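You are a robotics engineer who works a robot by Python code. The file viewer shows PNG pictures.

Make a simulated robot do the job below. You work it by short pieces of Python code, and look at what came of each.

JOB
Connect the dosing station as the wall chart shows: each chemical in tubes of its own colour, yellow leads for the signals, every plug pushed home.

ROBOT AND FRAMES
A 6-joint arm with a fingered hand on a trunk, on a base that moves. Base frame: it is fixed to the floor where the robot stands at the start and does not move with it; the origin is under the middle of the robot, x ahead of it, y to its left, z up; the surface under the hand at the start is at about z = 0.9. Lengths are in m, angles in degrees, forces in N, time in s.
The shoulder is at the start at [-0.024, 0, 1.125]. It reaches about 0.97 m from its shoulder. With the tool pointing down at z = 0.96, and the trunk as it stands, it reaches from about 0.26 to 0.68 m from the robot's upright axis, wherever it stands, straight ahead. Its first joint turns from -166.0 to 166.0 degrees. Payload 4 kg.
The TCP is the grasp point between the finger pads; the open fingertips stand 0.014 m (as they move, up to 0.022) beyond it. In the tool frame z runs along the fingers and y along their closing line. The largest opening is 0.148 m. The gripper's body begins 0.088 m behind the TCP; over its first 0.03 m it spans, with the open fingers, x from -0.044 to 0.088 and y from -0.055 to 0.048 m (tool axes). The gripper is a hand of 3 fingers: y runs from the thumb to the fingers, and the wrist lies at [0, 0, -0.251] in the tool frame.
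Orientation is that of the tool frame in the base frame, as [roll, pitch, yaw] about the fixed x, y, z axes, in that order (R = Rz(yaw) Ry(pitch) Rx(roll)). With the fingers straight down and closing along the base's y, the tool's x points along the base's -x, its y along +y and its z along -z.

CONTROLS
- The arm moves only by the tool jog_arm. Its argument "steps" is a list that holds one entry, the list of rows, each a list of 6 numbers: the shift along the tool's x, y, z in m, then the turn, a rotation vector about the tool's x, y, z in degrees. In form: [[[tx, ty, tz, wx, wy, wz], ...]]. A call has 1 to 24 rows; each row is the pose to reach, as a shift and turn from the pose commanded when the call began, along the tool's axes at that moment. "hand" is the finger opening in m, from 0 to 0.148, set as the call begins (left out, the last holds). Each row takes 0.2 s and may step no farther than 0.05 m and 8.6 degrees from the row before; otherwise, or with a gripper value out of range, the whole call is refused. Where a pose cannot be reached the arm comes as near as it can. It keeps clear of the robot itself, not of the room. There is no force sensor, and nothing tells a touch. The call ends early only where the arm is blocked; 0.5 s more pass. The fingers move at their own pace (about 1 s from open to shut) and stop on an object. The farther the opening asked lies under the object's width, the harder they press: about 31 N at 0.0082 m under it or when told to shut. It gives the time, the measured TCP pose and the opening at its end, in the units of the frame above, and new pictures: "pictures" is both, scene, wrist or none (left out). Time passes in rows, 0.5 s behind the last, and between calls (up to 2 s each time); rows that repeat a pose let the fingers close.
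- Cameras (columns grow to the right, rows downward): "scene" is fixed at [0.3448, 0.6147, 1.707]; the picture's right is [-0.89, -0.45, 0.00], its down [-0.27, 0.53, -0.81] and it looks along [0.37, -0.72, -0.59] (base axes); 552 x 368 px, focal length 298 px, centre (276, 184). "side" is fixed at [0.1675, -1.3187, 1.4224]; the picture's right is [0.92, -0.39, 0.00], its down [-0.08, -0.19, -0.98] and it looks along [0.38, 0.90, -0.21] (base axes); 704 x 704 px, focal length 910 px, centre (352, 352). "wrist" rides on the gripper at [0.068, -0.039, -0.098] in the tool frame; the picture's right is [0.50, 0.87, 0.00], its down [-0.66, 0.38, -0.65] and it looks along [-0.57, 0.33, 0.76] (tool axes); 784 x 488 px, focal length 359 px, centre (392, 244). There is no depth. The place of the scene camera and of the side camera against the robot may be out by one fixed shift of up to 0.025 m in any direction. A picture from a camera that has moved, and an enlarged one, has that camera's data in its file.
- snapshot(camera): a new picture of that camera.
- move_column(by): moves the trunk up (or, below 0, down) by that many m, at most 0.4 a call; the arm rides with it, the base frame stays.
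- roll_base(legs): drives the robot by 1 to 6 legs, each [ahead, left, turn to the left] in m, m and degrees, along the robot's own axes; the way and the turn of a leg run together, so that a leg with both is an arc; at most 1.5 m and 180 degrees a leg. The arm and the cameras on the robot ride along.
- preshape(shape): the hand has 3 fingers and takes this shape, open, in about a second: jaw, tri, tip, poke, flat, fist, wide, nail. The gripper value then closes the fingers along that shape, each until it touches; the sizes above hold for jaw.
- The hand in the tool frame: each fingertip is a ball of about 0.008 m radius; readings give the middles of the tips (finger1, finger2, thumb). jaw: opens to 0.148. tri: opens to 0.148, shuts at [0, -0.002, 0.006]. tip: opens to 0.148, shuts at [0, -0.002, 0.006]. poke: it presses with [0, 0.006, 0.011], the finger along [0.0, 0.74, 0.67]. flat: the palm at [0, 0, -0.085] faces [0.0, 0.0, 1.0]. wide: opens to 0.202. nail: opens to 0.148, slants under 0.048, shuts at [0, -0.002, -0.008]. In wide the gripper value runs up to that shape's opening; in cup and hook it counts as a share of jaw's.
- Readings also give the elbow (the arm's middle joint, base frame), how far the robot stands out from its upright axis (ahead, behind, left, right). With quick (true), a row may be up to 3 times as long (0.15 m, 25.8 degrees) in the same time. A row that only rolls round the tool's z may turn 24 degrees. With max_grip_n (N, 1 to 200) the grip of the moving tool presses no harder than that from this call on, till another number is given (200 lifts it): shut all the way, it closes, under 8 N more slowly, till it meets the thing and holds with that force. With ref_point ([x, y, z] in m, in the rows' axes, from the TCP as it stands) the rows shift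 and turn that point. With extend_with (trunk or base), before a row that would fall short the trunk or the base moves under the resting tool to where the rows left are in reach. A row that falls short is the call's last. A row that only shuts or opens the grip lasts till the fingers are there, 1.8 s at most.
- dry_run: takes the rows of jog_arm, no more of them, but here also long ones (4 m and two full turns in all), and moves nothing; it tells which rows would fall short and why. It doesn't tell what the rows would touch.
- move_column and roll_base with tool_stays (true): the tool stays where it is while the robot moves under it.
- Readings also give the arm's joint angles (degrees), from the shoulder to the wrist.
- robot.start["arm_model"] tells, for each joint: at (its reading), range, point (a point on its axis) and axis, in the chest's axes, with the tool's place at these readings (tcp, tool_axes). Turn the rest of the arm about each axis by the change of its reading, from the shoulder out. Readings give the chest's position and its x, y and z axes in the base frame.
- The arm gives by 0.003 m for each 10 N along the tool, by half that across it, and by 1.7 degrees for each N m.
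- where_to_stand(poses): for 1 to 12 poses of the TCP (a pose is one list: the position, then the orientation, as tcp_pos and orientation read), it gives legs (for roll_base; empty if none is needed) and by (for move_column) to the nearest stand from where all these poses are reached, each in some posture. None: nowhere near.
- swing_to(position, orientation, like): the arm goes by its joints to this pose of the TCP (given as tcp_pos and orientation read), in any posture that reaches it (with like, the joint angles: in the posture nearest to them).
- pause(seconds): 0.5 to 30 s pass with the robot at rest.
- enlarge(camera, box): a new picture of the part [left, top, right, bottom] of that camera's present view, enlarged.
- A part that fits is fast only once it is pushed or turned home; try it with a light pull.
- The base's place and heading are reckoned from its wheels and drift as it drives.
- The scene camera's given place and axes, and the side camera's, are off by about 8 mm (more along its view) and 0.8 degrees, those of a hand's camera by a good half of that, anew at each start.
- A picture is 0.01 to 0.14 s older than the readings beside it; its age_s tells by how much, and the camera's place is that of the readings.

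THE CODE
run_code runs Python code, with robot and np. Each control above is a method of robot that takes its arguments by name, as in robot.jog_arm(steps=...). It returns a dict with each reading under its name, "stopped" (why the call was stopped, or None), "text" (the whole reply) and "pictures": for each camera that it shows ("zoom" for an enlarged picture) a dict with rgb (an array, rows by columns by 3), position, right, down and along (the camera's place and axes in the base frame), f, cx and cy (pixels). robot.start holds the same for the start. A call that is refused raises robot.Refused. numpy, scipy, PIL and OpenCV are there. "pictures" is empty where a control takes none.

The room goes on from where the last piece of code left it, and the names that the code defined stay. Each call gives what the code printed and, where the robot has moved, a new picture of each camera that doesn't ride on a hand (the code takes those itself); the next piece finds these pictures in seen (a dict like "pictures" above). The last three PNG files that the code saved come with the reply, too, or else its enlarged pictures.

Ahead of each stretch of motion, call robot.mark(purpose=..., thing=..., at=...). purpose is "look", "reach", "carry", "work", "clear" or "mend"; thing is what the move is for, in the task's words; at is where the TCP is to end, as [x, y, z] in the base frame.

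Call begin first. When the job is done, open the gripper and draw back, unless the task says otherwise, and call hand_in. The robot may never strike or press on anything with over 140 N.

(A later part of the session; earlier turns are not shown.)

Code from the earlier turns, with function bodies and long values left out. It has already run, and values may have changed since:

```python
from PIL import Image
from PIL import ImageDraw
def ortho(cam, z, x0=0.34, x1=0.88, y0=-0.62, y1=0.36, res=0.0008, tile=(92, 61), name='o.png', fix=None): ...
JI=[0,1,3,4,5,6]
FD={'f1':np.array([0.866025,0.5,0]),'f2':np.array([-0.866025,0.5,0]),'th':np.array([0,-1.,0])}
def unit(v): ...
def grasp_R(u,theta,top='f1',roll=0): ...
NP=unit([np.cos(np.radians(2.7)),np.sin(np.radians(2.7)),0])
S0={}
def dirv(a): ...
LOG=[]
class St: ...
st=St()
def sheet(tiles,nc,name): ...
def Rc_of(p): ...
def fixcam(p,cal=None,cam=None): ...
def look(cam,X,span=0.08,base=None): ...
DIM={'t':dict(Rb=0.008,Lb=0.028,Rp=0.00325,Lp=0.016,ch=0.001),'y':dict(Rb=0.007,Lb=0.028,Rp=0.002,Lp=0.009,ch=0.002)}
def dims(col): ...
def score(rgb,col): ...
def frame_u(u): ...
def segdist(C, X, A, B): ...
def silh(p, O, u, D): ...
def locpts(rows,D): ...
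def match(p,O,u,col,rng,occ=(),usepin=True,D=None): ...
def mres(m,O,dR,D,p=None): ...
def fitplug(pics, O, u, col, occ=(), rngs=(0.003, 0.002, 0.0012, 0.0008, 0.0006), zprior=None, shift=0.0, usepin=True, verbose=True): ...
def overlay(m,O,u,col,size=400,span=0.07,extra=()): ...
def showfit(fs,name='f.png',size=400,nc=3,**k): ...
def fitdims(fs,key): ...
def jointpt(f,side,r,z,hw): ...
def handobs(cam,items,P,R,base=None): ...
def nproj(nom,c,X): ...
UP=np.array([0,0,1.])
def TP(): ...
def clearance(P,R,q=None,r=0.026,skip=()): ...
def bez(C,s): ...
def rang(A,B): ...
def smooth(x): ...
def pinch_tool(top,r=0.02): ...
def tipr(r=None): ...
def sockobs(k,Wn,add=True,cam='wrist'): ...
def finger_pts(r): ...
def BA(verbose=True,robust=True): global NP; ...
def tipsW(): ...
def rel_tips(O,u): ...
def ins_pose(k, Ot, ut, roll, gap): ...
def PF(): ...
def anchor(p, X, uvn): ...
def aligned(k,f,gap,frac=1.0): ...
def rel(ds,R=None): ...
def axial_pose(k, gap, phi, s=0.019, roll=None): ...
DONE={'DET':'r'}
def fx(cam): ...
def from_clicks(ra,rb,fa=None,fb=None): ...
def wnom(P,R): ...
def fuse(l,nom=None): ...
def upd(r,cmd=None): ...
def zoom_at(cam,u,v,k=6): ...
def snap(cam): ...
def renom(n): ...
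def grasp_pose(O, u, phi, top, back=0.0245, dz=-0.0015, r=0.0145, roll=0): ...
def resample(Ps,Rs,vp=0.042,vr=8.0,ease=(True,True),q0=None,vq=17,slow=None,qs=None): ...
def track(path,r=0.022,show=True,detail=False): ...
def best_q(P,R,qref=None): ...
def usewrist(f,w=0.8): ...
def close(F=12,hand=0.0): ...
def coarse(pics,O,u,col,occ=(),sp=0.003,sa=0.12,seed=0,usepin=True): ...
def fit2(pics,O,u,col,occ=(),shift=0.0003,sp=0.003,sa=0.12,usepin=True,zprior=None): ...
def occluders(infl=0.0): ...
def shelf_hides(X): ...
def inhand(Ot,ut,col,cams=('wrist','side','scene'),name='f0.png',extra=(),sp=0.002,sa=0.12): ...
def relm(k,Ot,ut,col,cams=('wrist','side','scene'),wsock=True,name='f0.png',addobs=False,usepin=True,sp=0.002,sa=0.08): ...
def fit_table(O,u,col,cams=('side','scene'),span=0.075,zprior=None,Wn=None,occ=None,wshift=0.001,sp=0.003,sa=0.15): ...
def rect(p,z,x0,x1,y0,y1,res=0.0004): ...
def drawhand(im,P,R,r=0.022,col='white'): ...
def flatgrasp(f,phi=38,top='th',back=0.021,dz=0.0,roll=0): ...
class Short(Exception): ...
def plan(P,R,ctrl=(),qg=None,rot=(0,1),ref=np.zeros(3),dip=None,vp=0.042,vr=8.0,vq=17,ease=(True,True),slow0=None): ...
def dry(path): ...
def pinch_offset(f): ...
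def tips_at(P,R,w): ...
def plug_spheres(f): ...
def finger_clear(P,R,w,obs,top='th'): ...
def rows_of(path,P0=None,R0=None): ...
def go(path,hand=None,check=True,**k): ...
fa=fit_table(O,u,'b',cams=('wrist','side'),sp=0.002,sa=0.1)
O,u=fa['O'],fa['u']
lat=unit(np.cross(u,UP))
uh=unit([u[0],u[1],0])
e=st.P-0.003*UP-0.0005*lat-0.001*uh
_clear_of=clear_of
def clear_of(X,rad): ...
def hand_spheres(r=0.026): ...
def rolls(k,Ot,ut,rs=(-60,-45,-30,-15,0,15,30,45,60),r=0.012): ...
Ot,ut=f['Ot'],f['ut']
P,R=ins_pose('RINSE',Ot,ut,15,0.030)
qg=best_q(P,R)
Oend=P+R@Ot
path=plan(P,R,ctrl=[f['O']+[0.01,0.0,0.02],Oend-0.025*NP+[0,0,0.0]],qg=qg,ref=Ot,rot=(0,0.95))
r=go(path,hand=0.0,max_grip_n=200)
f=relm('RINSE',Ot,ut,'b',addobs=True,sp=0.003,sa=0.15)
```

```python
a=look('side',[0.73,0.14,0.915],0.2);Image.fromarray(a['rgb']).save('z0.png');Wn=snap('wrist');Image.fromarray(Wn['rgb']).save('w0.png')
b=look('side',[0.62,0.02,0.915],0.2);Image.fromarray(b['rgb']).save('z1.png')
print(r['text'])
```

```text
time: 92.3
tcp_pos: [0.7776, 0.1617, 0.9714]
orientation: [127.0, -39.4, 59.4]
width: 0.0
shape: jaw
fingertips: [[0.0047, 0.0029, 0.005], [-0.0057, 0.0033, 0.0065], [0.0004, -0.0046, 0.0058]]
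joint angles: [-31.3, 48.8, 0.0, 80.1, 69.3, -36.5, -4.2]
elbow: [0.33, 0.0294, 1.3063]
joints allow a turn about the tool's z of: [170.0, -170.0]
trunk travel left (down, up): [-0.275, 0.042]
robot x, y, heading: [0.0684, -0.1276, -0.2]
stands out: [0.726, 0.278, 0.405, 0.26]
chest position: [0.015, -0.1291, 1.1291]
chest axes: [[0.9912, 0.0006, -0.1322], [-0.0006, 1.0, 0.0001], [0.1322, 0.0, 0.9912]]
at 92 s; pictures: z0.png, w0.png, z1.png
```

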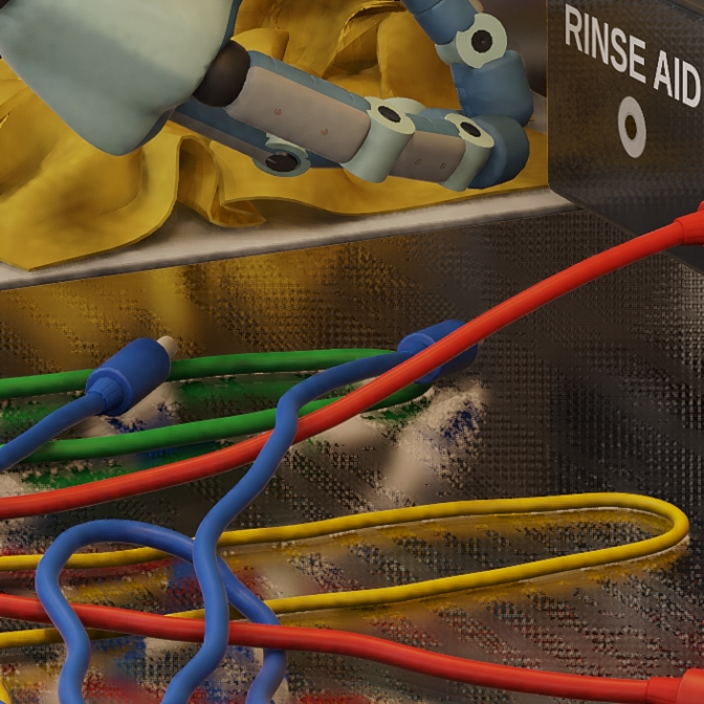

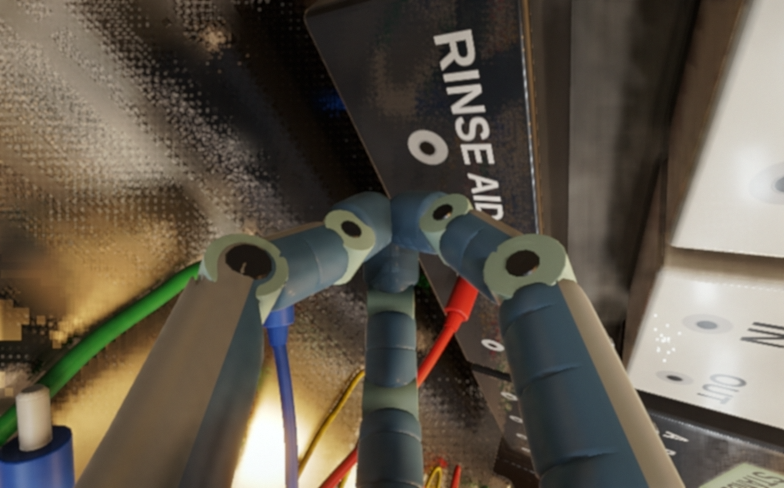

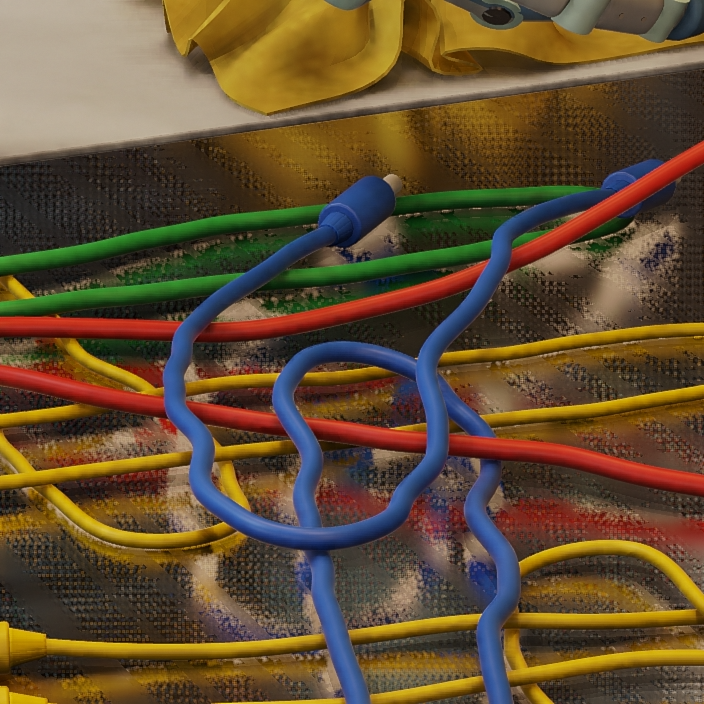

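```python
import inspect
from PIL import Image
for c in ['scene','side','wrist']:
    p=robot.snapshot(camera=c)['pictures'][c]
    Image.fromarray(p['rgb']).resize((p['rgb'].shape[1]*(2 if c=='scene' else 1),p['rgb'].shape[0]*(2 if c=='scene' else 1)),Image.LANCZOS).save(f'{c}.png')
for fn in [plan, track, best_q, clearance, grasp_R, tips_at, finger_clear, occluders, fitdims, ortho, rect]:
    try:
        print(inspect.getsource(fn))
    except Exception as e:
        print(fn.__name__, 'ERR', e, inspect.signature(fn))
print(FD, DIM)
print(robot.start['text'])
```

```text
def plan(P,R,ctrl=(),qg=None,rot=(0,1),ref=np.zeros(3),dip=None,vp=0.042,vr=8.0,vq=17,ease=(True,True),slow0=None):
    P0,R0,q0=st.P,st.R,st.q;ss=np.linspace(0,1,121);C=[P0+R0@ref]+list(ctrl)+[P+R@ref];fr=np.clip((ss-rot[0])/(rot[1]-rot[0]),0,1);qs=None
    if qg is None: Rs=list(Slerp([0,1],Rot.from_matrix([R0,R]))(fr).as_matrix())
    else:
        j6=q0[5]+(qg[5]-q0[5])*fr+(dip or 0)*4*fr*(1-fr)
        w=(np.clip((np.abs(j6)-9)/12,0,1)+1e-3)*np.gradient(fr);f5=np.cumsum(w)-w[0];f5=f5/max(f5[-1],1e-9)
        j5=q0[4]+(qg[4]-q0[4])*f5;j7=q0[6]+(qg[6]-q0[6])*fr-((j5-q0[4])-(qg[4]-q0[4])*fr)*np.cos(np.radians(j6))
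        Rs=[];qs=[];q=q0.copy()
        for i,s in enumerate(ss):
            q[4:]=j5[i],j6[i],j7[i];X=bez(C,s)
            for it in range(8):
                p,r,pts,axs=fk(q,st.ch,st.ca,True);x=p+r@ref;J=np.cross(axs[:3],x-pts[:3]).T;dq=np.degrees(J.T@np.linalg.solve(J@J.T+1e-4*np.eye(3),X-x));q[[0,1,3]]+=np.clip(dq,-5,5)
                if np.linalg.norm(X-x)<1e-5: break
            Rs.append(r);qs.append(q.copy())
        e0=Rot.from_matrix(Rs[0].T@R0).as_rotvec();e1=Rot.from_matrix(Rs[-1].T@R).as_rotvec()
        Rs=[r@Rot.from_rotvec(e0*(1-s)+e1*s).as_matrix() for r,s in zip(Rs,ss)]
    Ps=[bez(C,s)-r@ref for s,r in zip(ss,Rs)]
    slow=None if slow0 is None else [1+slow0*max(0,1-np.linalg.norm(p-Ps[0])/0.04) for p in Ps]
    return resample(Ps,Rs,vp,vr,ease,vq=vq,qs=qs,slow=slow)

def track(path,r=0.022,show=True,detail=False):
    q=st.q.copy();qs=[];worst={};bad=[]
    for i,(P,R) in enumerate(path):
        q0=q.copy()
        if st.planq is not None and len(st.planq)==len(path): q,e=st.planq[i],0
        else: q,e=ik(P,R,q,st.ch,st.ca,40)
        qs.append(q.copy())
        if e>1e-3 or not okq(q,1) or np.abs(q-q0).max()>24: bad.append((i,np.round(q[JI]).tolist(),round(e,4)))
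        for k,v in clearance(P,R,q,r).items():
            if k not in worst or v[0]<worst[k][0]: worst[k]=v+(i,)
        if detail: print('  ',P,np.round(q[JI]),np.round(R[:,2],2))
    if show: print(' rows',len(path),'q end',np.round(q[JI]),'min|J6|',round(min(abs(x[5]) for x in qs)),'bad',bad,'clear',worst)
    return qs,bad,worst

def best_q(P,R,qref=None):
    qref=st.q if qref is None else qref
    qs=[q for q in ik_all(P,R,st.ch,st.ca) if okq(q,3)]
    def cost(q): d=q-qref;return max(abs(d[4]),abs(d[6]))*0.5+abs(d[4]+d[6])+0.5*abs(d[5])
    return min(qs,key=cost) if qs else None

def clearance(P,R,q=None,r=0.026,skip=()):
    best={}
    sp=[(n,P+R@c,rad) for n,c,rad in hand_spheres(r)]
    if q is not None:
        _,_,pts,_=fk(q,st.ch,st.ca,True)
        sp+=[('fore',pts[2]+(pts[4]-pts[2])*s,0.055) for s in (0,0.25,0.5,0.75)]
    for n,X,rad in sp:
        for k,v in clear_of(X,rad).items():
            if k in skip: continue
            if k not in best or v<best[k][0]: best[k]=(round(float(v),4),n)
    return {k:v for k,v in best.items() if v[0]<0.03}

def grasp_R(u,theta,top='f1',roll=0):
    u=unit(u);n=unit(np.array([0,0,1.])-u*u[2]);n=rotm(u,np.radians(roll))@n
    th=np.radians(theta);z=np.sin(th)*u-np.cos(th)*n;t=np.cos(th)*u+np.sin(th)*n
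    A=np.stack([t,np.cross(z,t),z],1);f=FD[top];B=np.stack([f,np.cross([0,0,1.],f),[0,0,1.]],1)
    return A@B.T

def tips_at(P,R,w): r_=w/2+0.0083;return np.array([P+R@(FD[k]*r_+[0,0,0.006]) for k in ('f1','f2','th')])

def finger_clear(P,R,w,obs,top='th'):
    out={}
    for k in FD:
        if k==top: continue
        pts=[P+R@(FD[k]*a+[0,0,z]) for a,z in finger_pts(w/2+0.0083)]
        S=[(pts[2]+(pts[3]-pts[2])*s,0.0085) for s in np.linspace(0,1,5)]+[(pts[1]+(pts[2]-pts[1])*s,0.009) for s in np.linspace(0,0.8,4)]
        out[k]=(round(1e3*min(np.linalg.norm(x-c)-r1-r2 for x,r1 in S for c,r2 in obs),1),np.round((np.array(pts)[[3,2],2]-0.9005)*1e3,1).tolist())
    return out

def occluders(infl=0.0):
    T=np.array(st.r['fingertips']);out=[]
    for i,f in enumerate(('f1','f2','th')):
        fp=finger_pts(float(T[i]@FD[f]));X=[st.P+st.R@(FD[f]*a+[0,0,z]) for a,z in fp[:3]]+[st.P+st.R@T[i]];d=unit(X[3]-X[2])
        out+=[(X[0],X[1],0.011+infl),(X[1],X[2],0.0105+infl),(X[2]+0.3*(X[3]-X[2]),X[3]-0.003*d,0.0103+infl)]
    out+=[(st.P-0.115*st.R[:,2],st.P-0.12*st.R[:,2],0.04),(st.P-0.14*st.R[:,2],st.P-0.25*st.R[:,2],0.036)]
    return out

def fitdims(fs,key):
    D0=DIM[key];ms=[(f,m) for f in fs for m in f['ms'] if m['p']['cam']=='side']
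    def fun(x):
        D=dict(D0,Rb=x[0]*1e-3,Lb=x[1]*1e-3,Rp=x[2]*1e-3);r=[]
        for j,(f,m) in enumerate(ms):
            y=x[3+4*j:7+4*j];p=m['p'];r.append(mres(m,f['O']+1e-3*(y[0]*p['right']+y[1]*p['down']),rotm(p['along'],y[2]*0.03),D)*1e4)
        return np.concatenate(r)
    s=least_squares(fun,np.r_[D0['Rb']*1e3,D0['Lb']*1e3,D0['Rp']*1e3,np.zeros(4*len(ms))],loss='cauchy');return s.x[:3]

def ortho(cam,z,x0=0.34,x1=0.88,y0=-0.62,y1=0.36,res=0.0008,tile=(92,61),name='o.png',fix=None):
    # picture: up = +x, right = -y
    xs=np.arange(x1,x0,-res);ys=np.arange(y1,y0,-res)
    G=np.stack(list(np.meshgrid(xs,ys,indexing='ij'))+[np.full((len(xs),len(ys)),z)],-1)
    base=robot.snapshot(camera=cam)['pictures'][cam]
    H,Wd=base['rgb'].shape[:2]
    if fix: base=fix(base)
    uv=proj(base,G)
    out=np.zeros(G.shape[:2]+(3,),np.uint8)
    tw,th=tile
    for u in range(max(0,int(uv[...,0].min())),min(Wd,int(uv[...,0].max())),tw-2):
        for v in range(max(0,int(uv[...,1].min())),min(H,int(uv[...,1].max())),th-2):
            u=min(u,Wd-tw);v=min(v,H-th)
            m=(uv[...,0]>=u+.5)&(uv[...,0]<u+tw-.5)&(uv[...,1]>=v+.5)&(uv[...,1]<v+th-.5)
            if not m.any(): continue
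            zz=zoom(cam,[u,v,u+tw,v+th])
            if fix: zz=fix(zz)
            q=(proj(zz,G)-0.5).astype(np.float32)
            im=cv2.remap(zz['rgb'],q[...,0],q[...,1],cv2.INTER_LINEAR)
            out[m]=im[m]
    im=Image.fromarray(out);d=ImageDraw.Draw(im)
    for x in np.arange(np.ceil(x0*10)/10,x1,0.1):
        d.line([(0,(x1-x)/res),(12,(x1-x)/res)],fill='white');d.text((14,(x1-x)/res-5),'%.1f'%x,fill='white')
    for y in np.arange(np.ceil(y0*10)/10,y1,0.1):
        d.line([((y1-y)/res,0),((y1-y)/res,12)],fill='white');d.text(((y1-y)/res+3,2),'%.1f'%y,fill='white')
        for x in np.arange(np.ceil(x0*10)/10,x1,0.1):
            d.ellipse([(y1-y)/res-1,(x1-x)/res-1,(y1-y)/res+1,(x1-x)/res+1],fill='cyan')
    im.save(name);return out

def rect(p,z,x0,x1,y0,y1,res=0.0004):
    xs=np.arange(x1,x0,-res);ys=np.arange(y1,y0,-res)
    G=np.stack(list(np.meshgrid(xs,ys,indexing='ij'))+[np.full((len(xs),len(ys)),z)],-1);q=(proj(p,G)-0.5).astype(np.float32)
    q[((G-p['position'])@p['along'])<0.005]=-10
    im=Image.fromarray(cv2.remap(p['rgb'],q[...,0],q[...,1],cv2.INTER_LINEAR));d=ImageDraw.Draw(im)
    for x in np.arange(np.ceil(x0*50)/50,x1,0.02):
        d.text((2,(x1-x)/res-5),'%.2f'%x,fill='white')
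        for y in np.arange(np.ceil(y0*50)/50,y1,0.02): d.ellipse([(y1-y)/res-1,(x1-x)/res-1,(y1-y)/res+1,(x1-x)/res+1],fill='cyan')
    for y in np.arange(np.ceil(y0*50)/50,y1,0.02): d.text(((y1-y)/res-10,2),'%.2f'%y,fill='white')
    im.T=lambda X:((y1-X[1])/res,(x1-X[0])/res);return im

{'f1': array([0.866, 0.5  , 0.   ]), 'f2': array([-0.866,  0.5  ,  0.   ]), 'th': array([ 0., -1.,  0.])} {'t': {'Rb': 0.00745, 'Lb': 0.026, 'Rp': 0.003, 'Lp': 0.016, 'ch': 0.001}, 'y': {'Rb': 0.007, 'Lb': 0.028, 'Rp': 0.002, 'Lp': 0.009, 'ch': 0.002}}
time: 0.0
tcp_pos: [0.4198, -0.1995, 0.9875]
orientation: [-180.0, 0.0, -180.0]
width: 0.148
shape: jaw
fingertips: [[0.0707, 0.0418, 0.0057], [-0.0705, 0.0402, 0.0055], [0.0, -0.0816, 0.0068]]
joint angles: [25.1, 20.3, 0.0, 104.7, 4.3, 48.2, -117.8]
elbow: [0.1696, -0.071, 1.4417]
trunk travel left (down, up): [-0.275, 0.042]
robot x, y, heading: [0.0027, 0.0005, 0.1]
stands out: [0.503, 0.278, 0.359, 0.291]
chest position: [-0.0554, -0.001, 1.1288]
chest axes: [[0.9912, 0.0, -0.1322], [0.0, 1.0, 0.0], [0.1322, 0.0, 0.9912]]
at 92 s; pictures: scene.png, side.png, wrist.png
```

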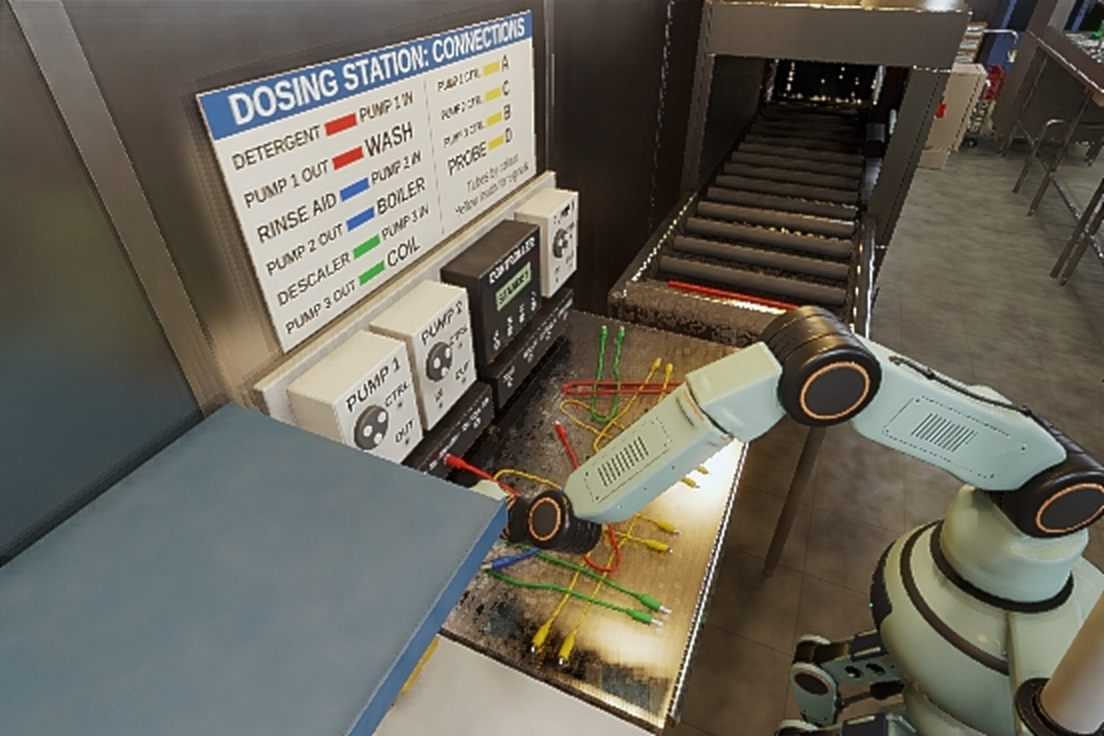

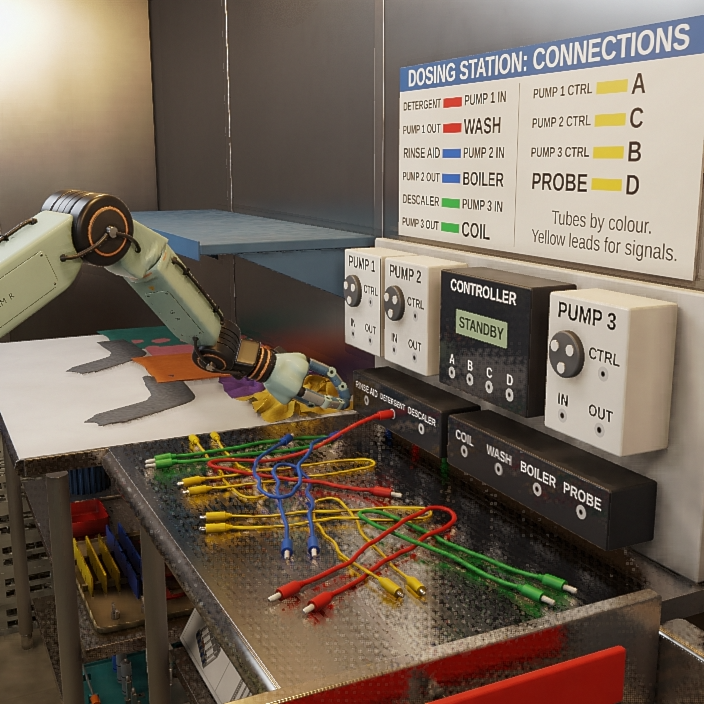

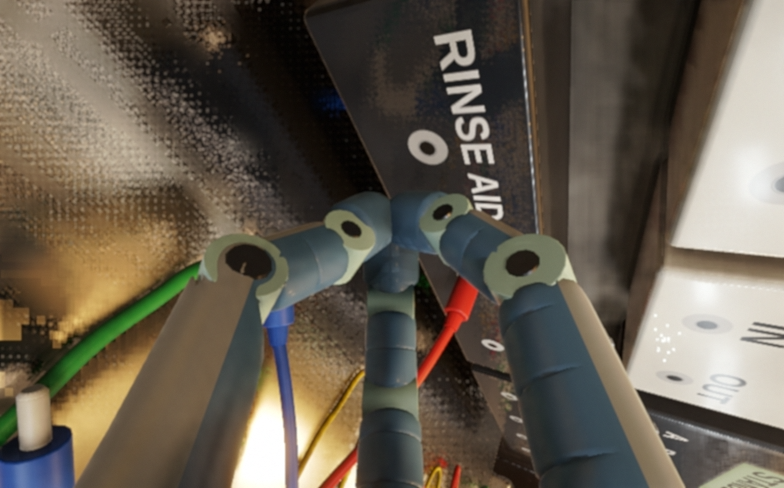

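```python
print(len(LOG))
for l in LOG:
    T=np.array(l['fingertips'])*1e3
    out=[]
    for t,k in zip(T,('f1','f2','th')):
        d=FD[k];tt=np.cross([0,0,1.],d)
        out.append('%s r%5.1f t%5.1f z%5.1f'%(k,t@d,t@tt,t[2]))
    print('%5.1f'%l['time'],'w %.4f'%l['width'],np.round(l['P'],3),' | '.join(out))
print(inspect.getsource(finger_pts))
for r in (0.008,0.0145,0.02,0.025,0.03): print(r,np.round(np.array(finger_pts(r))*1e3,1).tolist())
```

```text
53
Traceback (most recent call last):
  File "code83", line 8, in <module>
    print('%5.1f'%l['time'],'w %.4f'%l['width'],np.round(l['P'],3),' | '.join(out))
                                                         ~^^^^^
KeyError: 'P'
at 92 s; pictures: none, as the robot has not moved
```

```python
def tipstr(l):
    T=np.array(l['fingertips'])*1e3;out=[]
    for t,k in zip(T,('f1','f2','th')):
        d=FD[k];tt=np.cross([0,0,1.],d)
        out.append('%s r%5.1f t%5.1f z%5.1f'%(k,t@d,t@tt,t[2]))
    return ' | '.join(out)
for l in LOG:
    print('%5.1f'%l['time'],'w %.4f'%l['width'],np.round(l.get('P',l['tcp_pos']),3),tipstr(l))
for r in (0.008,0.0145,0.02,0.025,0.03): print(r,np.round(np.array(finger_pts(r))*1e3,1).tolist())
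print(LOG[-1]['text'])
```

```text
1.6 w 0.1480 [ 0.491 -0.332  0.987] f1 r 82.1 t  0.8 z  5.7 | f2 r 81.2 t  0.4 z  5.5 | th r 81.6 t  0.0 z  6.8
  4.6 w 0.0361 [ 0.737 -0.084  0.958] f1 r 26.3 t  0.4 z  5.2 | f2 r 25.8 t -0.9 z  6.0 | th r 25.1 t -0.2 z  5.6
  5.7 w 0.0329 [ 0.745 -0.099  0.922] f1 r 23.7 t -0.6 z  6.2 | f2 r 23.3 t  0.1 z  4.6 | th r 23.2 t -0.8 z  5.1
  8.0 w 0.0066 [ 0.744 -0.099  0.924] f1 r 10.9 t -1.2 z  4.2 | f2 r 10.8 t  3.3 z  4.0 | th r  1.7 t  0.1 z  3.1
 10.4 w 0.0293 [ 0.745 -0.099  0.92 ] f1 r 21.8 t -1.5 z  4.3 | f2 r 20.5 t  0.9 z  5.6 | th r 22.4 t  0.2 z  5.5
 11.9 w 0.0171 [ 0.744 -0.099  0.916] f1 r 12.0 t -2.9 z  3.3 | f2 r 13.2 t  3.3 z  3.4 | th r  8.8 t -0.1 z  1.9
 13.2 w 0.0177 [ 0.746 -0.1    0.951] f1 r 12.6 t -2.0 z  3.7 | f2 r 13.6 t  1.7 z  5.2 | th r 10.6 t -0.1 z  1.9
 17.8 w 0.0167 [0.781 0.063 0.973] f1 r 12.6 t -2.0 z  3.7 | f2 r 14.0 t  2.2 z  4.1 | th r  8.9 t  0.2 z  3.0
 19.0 w 0.0160 [0.795 0.061 0.973] f1 r 12.6 t -2.0 z  3.7 | f2 r 14.0 t  2.2 z  4.1 | th r  9.4 t -0.2 z  3.5
 20.3 w 0.0158 [0.802 0.066 0.974] f1 r 12.6 t -2.0 z  3.7 | f2 r 13.2 t  2.8 z  3.5 | th r  7.9 t  0.8 z  2.1
 21.5 w 0.0165 [0.814 0.066 0.974] f1 r 11.5 t -1.9 z  2.9 | f2 r 12.0 t  2.3 z  2.8 | th r  6.6 t -0.2 z  0.6
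 22.9 w 0.0268 [0.809 0.062 0.967] f1 r 19.9 t -0.5 z  6.7 | f2 r 21.5 t -0.2 z  6.5 | th r 20.8 t -0.2 z  6.2
 23.6 w 0.0261 [0.802 0.062 0.968] f1 r 19.9 t -0.5 z  6.7 | f2 r 21.5 t -0.2 z  6.5 | th r 20.8 t -0.2 z  6.2
 25.1 w 0.0122 [0.802 0.063 0.967] f1 r 13.4 t -1.4 z  4.4 | f2 r 12.0 t  1.5 z  5.1 | th r 10.0 t  0.8 z  4.3
 26.3 w 0.0134 [0.806 0.063 0.968] f1 r 14.4 t -0.3 z  4.7 | f2 r 13.5 t  1.1 z  5.2 | th r  8.5 t  0.7 z  3.1
 27.1 w 0.0135 [0.811 0.065 0.968] f1 r 13.2 t -0.7 z  5.3 | f2 r 12.2 t  0.8 z  4.8 | th r  8.5 t  0.7 z  3.1
 28.7 w 0.0132 [0.809 0.063 0.968] f1 r 14.1 t -1.3 z  6.0 | f2 r 14.0 t  1.8 z  5.7 | th r 11.6 t  0.8 z  5.0
 28.7 w 0.0132 [0.808 0.063 0.968] f1 r 14.1 t -1.3 z  6.0 | f2 r 14.0 t  1.8 z  5.7 | th r 11.6 t  0.8 z  5.0
 33.0 w 0.0281 [0.66  0.115 0.955] f1 r 21.8 t -0.1 z  5.8 | f2 r 22.5 t -0.0 z  5.7 | th r 22.1 t  0.1 z  6.1
 35.0 w 0.0275 [0.669 0.113 0.922] f1 r 17.5 t -3.9 z  5.0 | f2 r 22.5 t -0.0 z  5.7 | th r 22.1 t  0.1 z  6.1
 35.8 w 0.0174 [0.669 0.113 0.92 ] f1 r 12.7 t -4.1 z  4.4 | f2 r 17.4 t  1.1 z  6.1 | th r 15.4 t  0.2 z  4.7
 37.3 w 0.0120 [0.669 0.114 0.919] f1 r  9.8 t -5.8 z  3.9 | f2 r 14.0 t  1.4 z  4.5 | th r 11.5 t -0.4 z  5.1
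 38.9 w 0.0128 [0.669 0.116 0.956] f1 r 15.4 t  0.9 z  6.1 | f2 r 16.3 t -0.1 z  6.1 | th r 15.1 t  0.1 z  6.1
 40.8 w 0.0266 [0.67  0.119 0.923] f1 r 19.5 t -5.5 z  5.1 | f2 r 20.4 t  0.7 z  5.7 | th r 22.2 t -0.4 z  6.4
 42.3 w 0.0267 [0.659 0.119 0.922] f1 r 22.2 t  1.1 z  6.3 | f2 r 21.8 t  0.1 z  5.1 | th r 22.2 t -0.4 z  6.4
 43.9 w 0.0268 [0.66  0.123 0.922] f1 r 19.9 t  0.1 z  5.3 | f2 r 21.5 t  0.6 z  6.5 | th r 22.2 t -0.4 z  6.4
 45.5 w 0.0078 [0.66  0.124 0.92 ] f1 r 11.0 t -3.2 z  5.7 | f2 r 11.3 t  3.2 z  4.6 | th r  6.7 t  0.2 z  4.0
 47.4 w 0.0275 [0.638 0.12  0.92 ] f1 r 21.5 t -2.3 z  5.7 | f2 r 21.1 t  1.7 z  6.4 | th r 21.1 t -0.4 z  5.6
 49.4 w 0.0123 [0.642 0.119 0.916] f1 r 12.8 t -2.8 z  4.6 | f2 r 12.9 t  3.6 z  5.0 | th r  9.7 t -0.3 z  3.3
 50.7 w 0.0094 [0.642 0.119 0.955] f1 r 11.0 t -3.3 z  4.8 | f2 r 10.8 t  5.2 z  4.9 | th r  4.4 t  0.3 z  1.9
 54.0 w 0.0000 [0.78  0.164 0.978] f1 r  9.8 t -0.5 z  7.0 | f2 r 10.3 t  0.6 z  6.9 | th r  5.2 t  0.5 z  6.2
 56.1 w 0.0270 [0.729 0.147 0.955] f1 r 22.4 t  0.4 z  6.0 | f2 r 22.7 t  0.1 z  5.5 | th r 22.3 t  0.1 z  6.0
 57.8 w 0.0270 [0.737 0.146 0.924] f1 r 20.0 t -0.9 z  6.1 | f2 r 21.7 t  0.6 z  6.2 | th r 22.3 t  0.1 z  6.0
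 59.1 w 0.0158 [0.736 0.145 0.922] f1 r 14.0 t -3.1 z  4.7 | f2 r 13.0 t  1.9 z  4.8 | th r  9.7 t  0.2 z  2.1
 60.4 w 0.0152 [0.736 0.145 0.958] f1 r 14.6 t -0.9 z  5.6 | f2 r 14.7 t  0.6 z  6.3 | th r 14.7 t  0.0 z  4.9
 64.2 w 0.0130 [0.748 0.154 0.971] f1 r 11.8 t -1.4 z  4.8 | f2 r 12.5 t  0.4 z  4.5 | th r 12.7 t  0.5 z  4.5
 64.2 w 0.0130 [0.748 0.154 0.971] f1 r 11.8 t -1.4 z  4.8 | f2 r 12.5 t  0.4 z  4.5 | th r 12.7 t  0.5 z  4.5
 66.2 w 0.0278 [0.725 0.142 0.95 ] f1 r 22.3 t -0.2 z  6.7 | f2 r 22.1 t -0.4 z  5.0 | th r 22.6 t  0.3 z  6.3
 67.5 w 0.0278 [0.732 0.142 0.926] f1 r 20.0 t -1.2 z  5.3 | f2 r 22.1 t -0.4 z  5.0 | th r 22.6 t  0.3 z  6.3
 68.8 w 0.0121 [0.732 0.143 0.923] f1 r 11.1 t -4.7 z  3.6 | f2 r 10.4 t  3.4 z  4.0 | th r  5.0 t  0.1 z  0.9
 70.1 w 0.0094 [0.733 0.144 0.959] f1 r 13.1 t  0.4 z  6.4 | f2 r 13.2 t -0.3 z  6.4 | th r 13.1 t  0.0 z  6.5
 71.3 w 0.0233 [0.726 0.142 0.926] f1 r 18.4 t -0.2 z  6.9 | f2 r 19.9 t -0.3 z  6.0 | th r 19.9 t -0.7 z  6.4
 72.3 w 0.0439 [0.718 0.151 0.928] f1 r 33.4 t  0.0 z  6.2 | f2 r 27.1 t  2.9 z  4.3 | th r 28.2 t -0.3 z  6.0
 74.6 w 0.0260 [0.712 0.136 0.923] f1 r 18.3 t -1.1 z  4.9 | f2 r 16.2 t  4.0 z  4.4 | th r 21.6 t  0.8 z  6.4
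 75.6 w 0.0155 [0.71  0.136 0.918] f1 r 13.9 t -3.5 z  4.8 | f2 r 14.0 t  2.6 z  5.9 | th r 11.6 t -0.6 z  3.6
 77.1 w 0.0136 [0.733 0.166 0.945] f1 r 14.9 t  0.5 z  7.0 | f2 r 16.6 t -0.5 z  6.6 | th r 15.1 t  0.1 z  6.0
 78.3 w 0.0134 [0.733 0.166 0.946] f1 r 13.5 t -2.2 z  5.9 | f2 r 13.8 t  2.2 z  4.8 | th r 10.7 t -0.2 z  4.2
 80.5 w 0.0100 [0.78  0.162 0.977] f1 r 12.0 t -0.9 z  5.6 | f2 r 12.1 t  0.1 z  5.7 | th r 12.9 t -0.1 z  5.2
 83.7 w 0.0280 [0.729 0.145 0.954] f1 r 22.0 t  0.2 z  5.9 | f2 r 22.1 t  0.4 z  5.7 | th r 22.9 t -0.5 z  6.5
 84.9 w 0.0281 [0.734 0.151 0.924] f1 r 22.0 t  0.2 z  5.9 | f2 r 22.1 t  0.4 z  5.7 | th r 22.9 t -0.5 z  6.5
 86.4 w 0.0132 [0.732 0.151 0.921] f1 r 10.3 t -0.3 z  3.8 | f2 r 14.6 t -1.4 z  5.1 | th r 12.8 t -0.1 z  5.6
 87.8 w 0.0123 [0.74  0.16  0.948] f1 r 10.3 t -0.3 z  3.8 | f2 r 15.0 t -2.4 z  6.7 | th r 14.2 t  0.4 z  5.6
 92.3 w 0.0000 [0.777 0.163 0.971] f1 r  5.5 t  0.2 z  5.0 | f2 r  6.6 t -0.0 z  6.5 | th r  4.6 t  0.4 z  5.8
0.008 [[36.0, -90.0], [50.0, -43.0], [25.0, -12.5], [8.0, 6.0]]
0.0145 [[36.0, -90.0], [51.8, -43.0], [30.1, -12.5], [14.5, 6.0]]
0.02 [[36.0, -90.0], [53.3, -43.0], [34.3, -12.5], [20.0, 6.0]]
0.025 [[36.0, -90.0], [54.7, -43.0], [38.2, -12.5], [25.0, 6.0]]
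0.03 [[36.0, -90.0], [55.8, -43.4], [41.8, -12.8], [30.0, 6.0]]
time: 92.3
tcp_pos: [0.7776, 0.1617, 0.9714]
orientation: [127.0, -39.4, 59.4]
width: 0.0
shape: jaw
fingertips: [[0.0047, 0.0029, 0.005], [-0.0057, 0.0033, 0.0065], [0.0004, -0.0046, 0.0058]]
joint angles: [-31.3, 48.8, 0.0, 80.1, 69.3, -36.5, -4.2]
elbow: [0.33, 0.0294, 1.3063]
joints allow a turn about the tool's z of: [170.0, -170.0]
trunk travel left (down, up): [-0.275, 0.042]
robot x, y, heading: [0.0684, -0.1276, -0.2]
stands out: [0.726, 0.278, 0.405, 0.26]
chest position: [0.015, -0.1291, 1.1291]
chest axes: [[0.9912, 0.0006, -0.1322], [-0.0006, 1.0, 0.0001], [0.1322, 0.0, 0.9912]]
at 92 s; pictures: none, as the robot has not moved
```

```python
Wn=snap('wrist')
a=rect(Wn,0.908,0.62,0.84,0.02,0.24,0.0004)
s=look('side',np.array([0.72,0.14,0.91]),0.2)
sheet([a,Image.fromarray(s['rgb']).resize((704,704))],2,'a.png')
o=ortho('scene',0.905,fix=fx('scene'),name='o.png')
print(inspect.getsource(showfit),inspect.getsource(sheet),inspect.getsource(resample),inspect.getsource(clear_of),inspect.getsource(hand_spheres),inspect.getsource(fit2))
```

```text
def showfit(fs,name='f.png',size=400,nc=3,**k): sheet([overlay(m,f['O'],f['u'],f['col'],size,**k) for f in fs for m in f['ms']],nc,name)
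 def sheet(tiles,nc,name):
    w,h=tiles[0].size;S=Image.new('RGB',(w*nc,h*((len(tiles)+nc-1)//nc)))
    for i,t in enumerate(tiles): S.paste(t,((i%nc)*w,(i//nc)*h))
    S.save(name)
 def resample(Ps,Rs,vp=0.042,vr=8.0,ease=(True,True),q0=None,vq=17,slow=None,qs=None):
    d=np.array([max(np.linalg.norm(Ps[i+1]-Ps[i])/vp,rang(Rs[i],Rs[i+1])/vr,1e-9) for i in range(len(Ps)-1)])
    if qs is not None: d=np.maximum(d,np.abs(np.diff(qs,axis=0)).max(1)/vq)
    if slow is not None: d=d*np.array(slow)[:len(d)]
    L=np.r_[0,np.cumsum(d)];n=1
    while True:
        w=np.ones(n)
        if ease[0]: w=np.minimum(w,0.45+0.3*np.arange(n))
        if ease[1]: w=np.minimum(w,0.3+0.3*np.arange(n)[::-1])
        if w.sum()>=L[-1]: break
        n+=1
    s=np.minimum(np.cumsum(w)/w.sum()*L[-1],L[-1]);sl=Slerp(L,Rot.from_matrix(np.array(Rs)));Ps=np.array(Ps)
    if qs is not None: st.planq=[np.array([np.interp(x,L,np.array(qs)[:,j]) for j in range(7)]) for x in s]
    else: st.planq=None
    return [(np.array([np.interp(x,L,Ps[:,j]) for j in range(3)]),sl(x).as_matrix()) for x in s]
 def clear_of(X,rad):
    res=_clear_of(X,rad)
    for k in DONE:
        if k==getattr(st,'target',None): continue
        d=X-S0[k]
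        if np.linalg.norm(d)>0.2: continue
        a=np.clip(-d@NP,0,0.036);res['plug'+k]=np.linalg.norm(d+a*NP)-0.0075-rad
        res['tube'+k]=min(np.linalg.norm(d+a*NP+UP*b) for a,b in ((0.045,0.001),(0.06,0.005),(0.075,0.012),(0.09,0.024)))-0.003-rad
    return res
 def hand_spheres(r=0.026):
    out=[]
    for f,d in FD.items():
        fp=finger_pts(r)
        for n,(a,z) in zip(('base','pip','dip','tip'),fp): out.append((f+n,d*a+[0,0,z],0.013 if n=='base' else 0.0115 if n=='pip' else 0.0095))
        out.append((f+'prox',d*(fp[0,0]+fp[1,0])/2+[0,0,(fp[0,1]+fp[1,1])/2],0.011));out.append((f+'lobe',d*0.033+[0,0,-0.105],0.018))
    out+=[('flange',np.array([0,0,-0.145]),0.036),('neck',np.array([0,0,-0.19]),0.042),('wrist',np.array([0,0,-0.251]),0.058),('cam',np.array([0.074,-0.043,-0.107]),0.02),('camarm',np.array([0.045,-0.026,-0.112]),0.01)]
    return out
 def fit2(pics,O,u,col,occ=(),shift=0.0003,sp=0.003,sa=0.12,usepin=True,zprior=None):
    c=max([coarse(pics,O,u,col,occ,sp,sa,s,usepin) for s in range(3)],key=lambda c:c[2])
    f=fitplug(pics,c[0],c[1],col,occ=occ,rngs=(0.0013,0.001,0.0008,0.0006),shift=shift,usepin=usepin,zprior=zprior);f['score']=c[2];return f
at 92 s; pictures: a.png, o.png
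```

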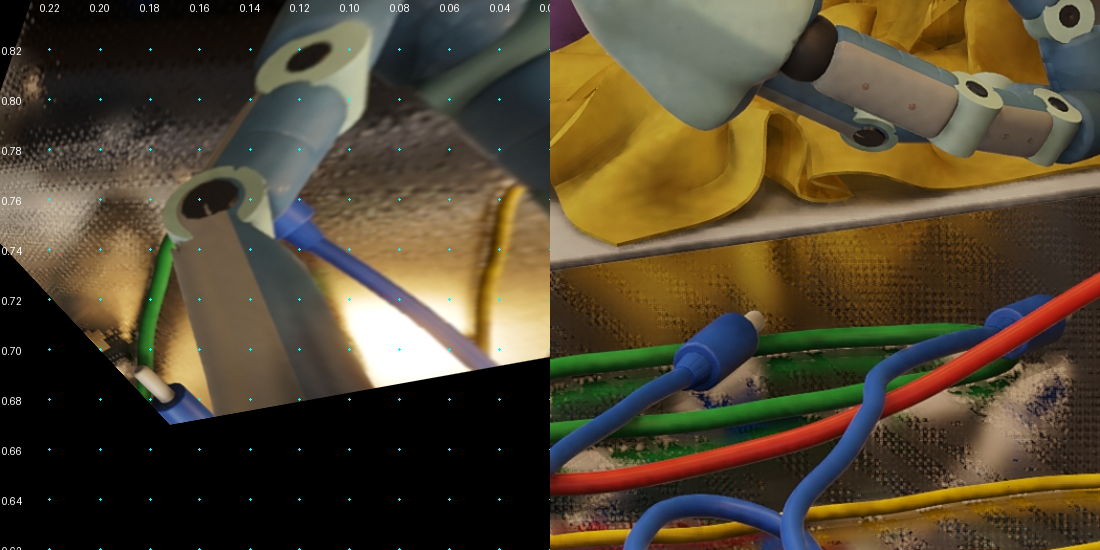

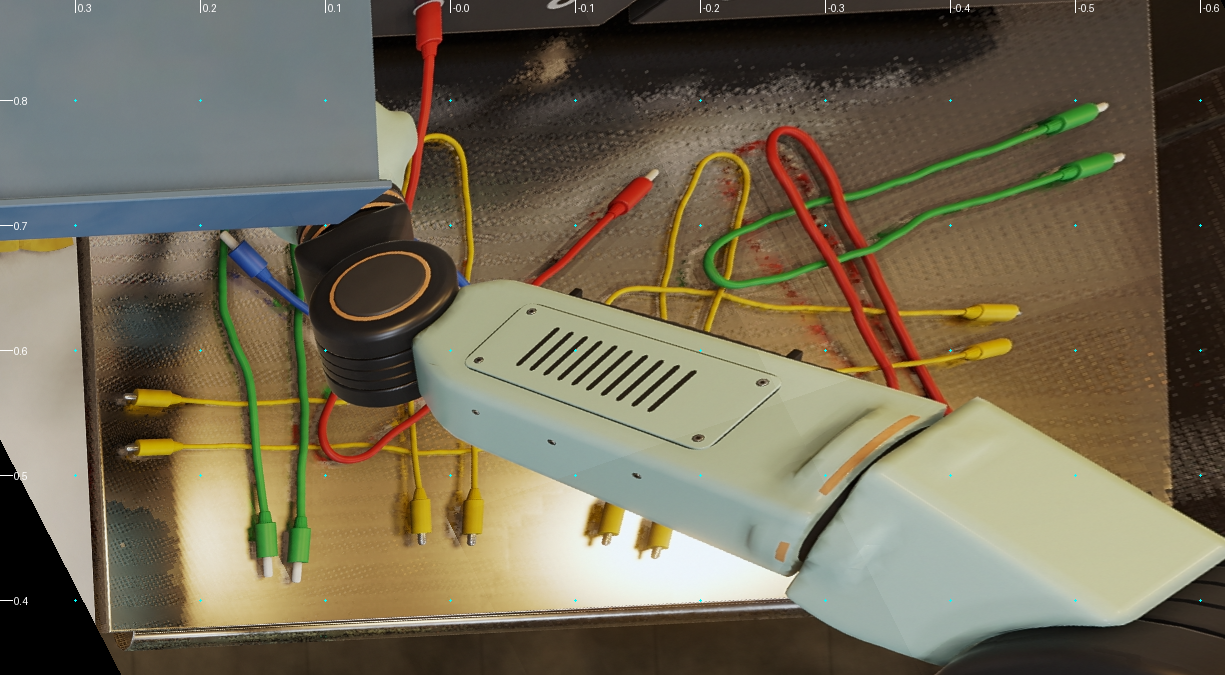

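```python
fb=fit_table(np.array([0.683,0.171,0.910]),dirv(42),'b',cams=('side','scene','wrist'),Wn=Wn)
fa=fit_table(np.array([0.768,0.138,0.909]),dirv(35),'b',cams=('side','wrist'),Wn=Wn,sp=0.005)
for f in (fa,fb): print(f['O'],f['u'],np.degrees(np.arctan2(f['u'][1],f['u'][0])))
showfit([fb,fa],'f.png',420)
```

```text
fit [0.6808 0.1736 0.909 ] [0.6848 0.7275 0.0419] az 46.7 el 2.4 [('side', 34, 0.03), ('scene', 56, 0.13), ('wrist', 20, 0.07)] shift mm [ 0.05 -0.01 -0.05 -0.03 -0.5   0.45]
  score 89
 fit [0.7575 0.1444 0.9106] [ 0.4716  0.846  -0.2487] az 60.9 el -14.4 [('side', 28, 0.08), ('wrist', 8, 0.21)] shift mm [ 0.02  0.   -0.05  0.06]
  score 31
[0.7575 0.1444 0.9106] [ 0.4716  0.846  -0.2487] 60.865651757564265
[0.6808 0.1736 0.909 ] [0.6848 0.7275 0.0419] 46.733359836646045
at 92 s; pictures: f.png
```

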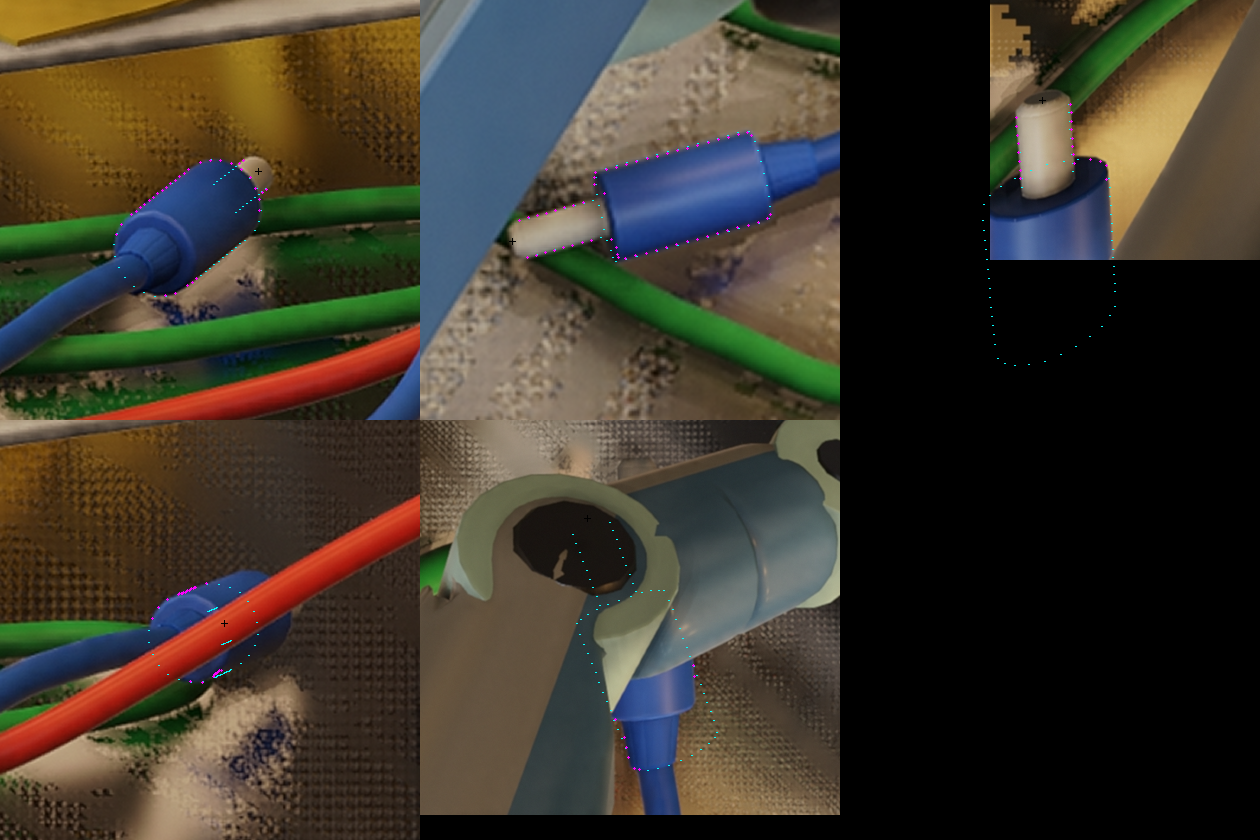

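```python
ps,pw=fa['pics']
k=ps['rgb'].shape[1]/420;print(ps['rgb'].shape,pw['rgb'].shape)
sheet([Image.fromarray(ps['rgb']).resize((704,704)),Image.fromarray(pw['rgb']).resize((int(704*pw['rgb'].shape[1]/pw['rgb'].shape[0]),704)).crop((200,0,904,704))],2,'a.png')
for az,O in ((45,[0.767,0.142,0.909]),(52,[0.765,0.146,0.909])):
    f=fit_table(np.array(O),dirv(az),'b',cams=('side','wrist'),Wn=Wn,sp=0.002,sa=0.08)
    showfit([f],f'f{az}.png',420,2)
```

```text
(704, 704, 3) (488, 784, 3)
 fit [0.7632 0.142  0.9129] [ 0.6817  0.7162 -0.1495] az 46.4 el -8.6 [('side', 26, 0.05), ('wrist', 6, 0.24)] shift mm [-0.   -0.   -0.   -0.03]
  score 28
 fit [0.7658 0.1486 0.9108] [ 0.6871  0.7129 -0.1406] az 46.1 el -8.1 [('side', 26, 0.05), ('wrist', 6, 0.05)] shift mm [ 0.01 -0.01 -0.15  0.04]
  score 32
at 92 s; pictures: a.png, f45.png, f52.png
```

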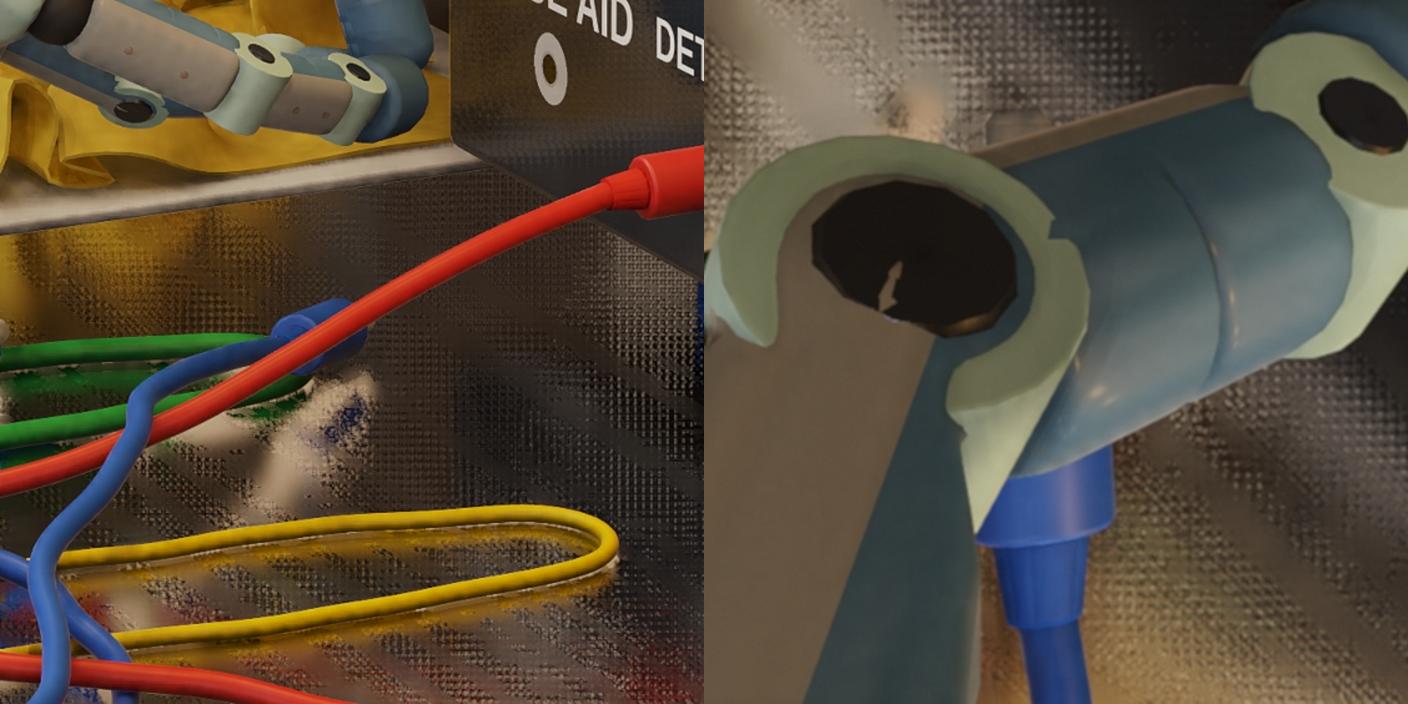

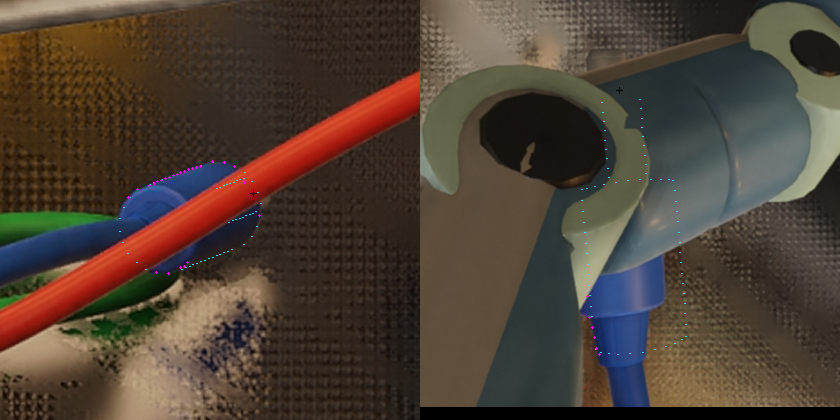

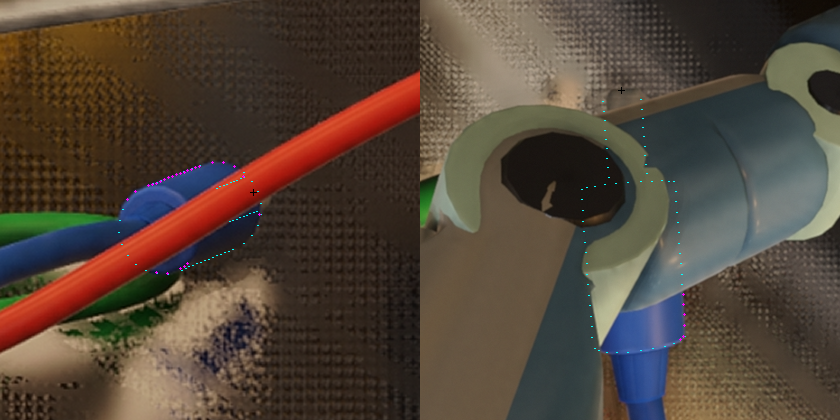

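```python
fa=f
Pg,Rg=flatgrasp(fa,38,'f1',back=0.020,dz=0.0)
print(Pg,np.round(best_q(Pg,Rg)[JI]))
Pp=Pg+np.array([0,0,0.028])-0.006*dirv(46)
path=plan(Pp,Rg,qg=best_q(Pp,Rg));track(path)
robot.mark(purpose='mend',thing='blue tube plug for RINSE AID',at=list(map(float,Pg)))
go(path,hand=0.028,max_grip_n=15)
fa=fit_table(fa['O'],fa['u'],'b',cams=('side','wrist'),sp=0.002,sa=0.08)
showfit([fa],'f.png',480,2)
Wn=snap('wrist');a=rect(Wn,0.904,0.68,0.82,0.08,0.22,0.0002);d=ImageDraw.Draw(a)
for w in (0.028,0.015):
    for t in tips_at(Pg,Rg,w): x,y=a.T(t);d.ellipse([x-40,y-40,x+40,y+40],outline='white')
a.save('a.png')
```

```text
[0.7526 0.1348 0.9164] [-12.  48.  84. 101.  26. -66.]
 rows 9 q end [-12.  44.  86.  97.  26. -62.] min|J6| 1 bad [] clear {'panel': (0.0266, 'f1tip', 0), 'tubeDET': (-0.005, 'f2pip', 8), 'table': (0.0226, 'thtip', 8)}
 t 94.5 tcp [0.7483 0.1299 0.9448] err mm [-0.1 -0.5  0.4] deg 0.28 w 0.0273 q [-11.7  44.1  86.1  98.2  25.6 -63. ]
 fit [0.7661 0.1479 0.911 ] [ 0.7073  0.6944 -0.1325] az 44.5 el -7.6 [('side', 16, 0.02), ('wrist', 43, 0.05)] shift mm [ 0.01  0.03  0.14 -0.08]
  score 60
at 95 s; pictures: scene, side, f.png, a.png
```

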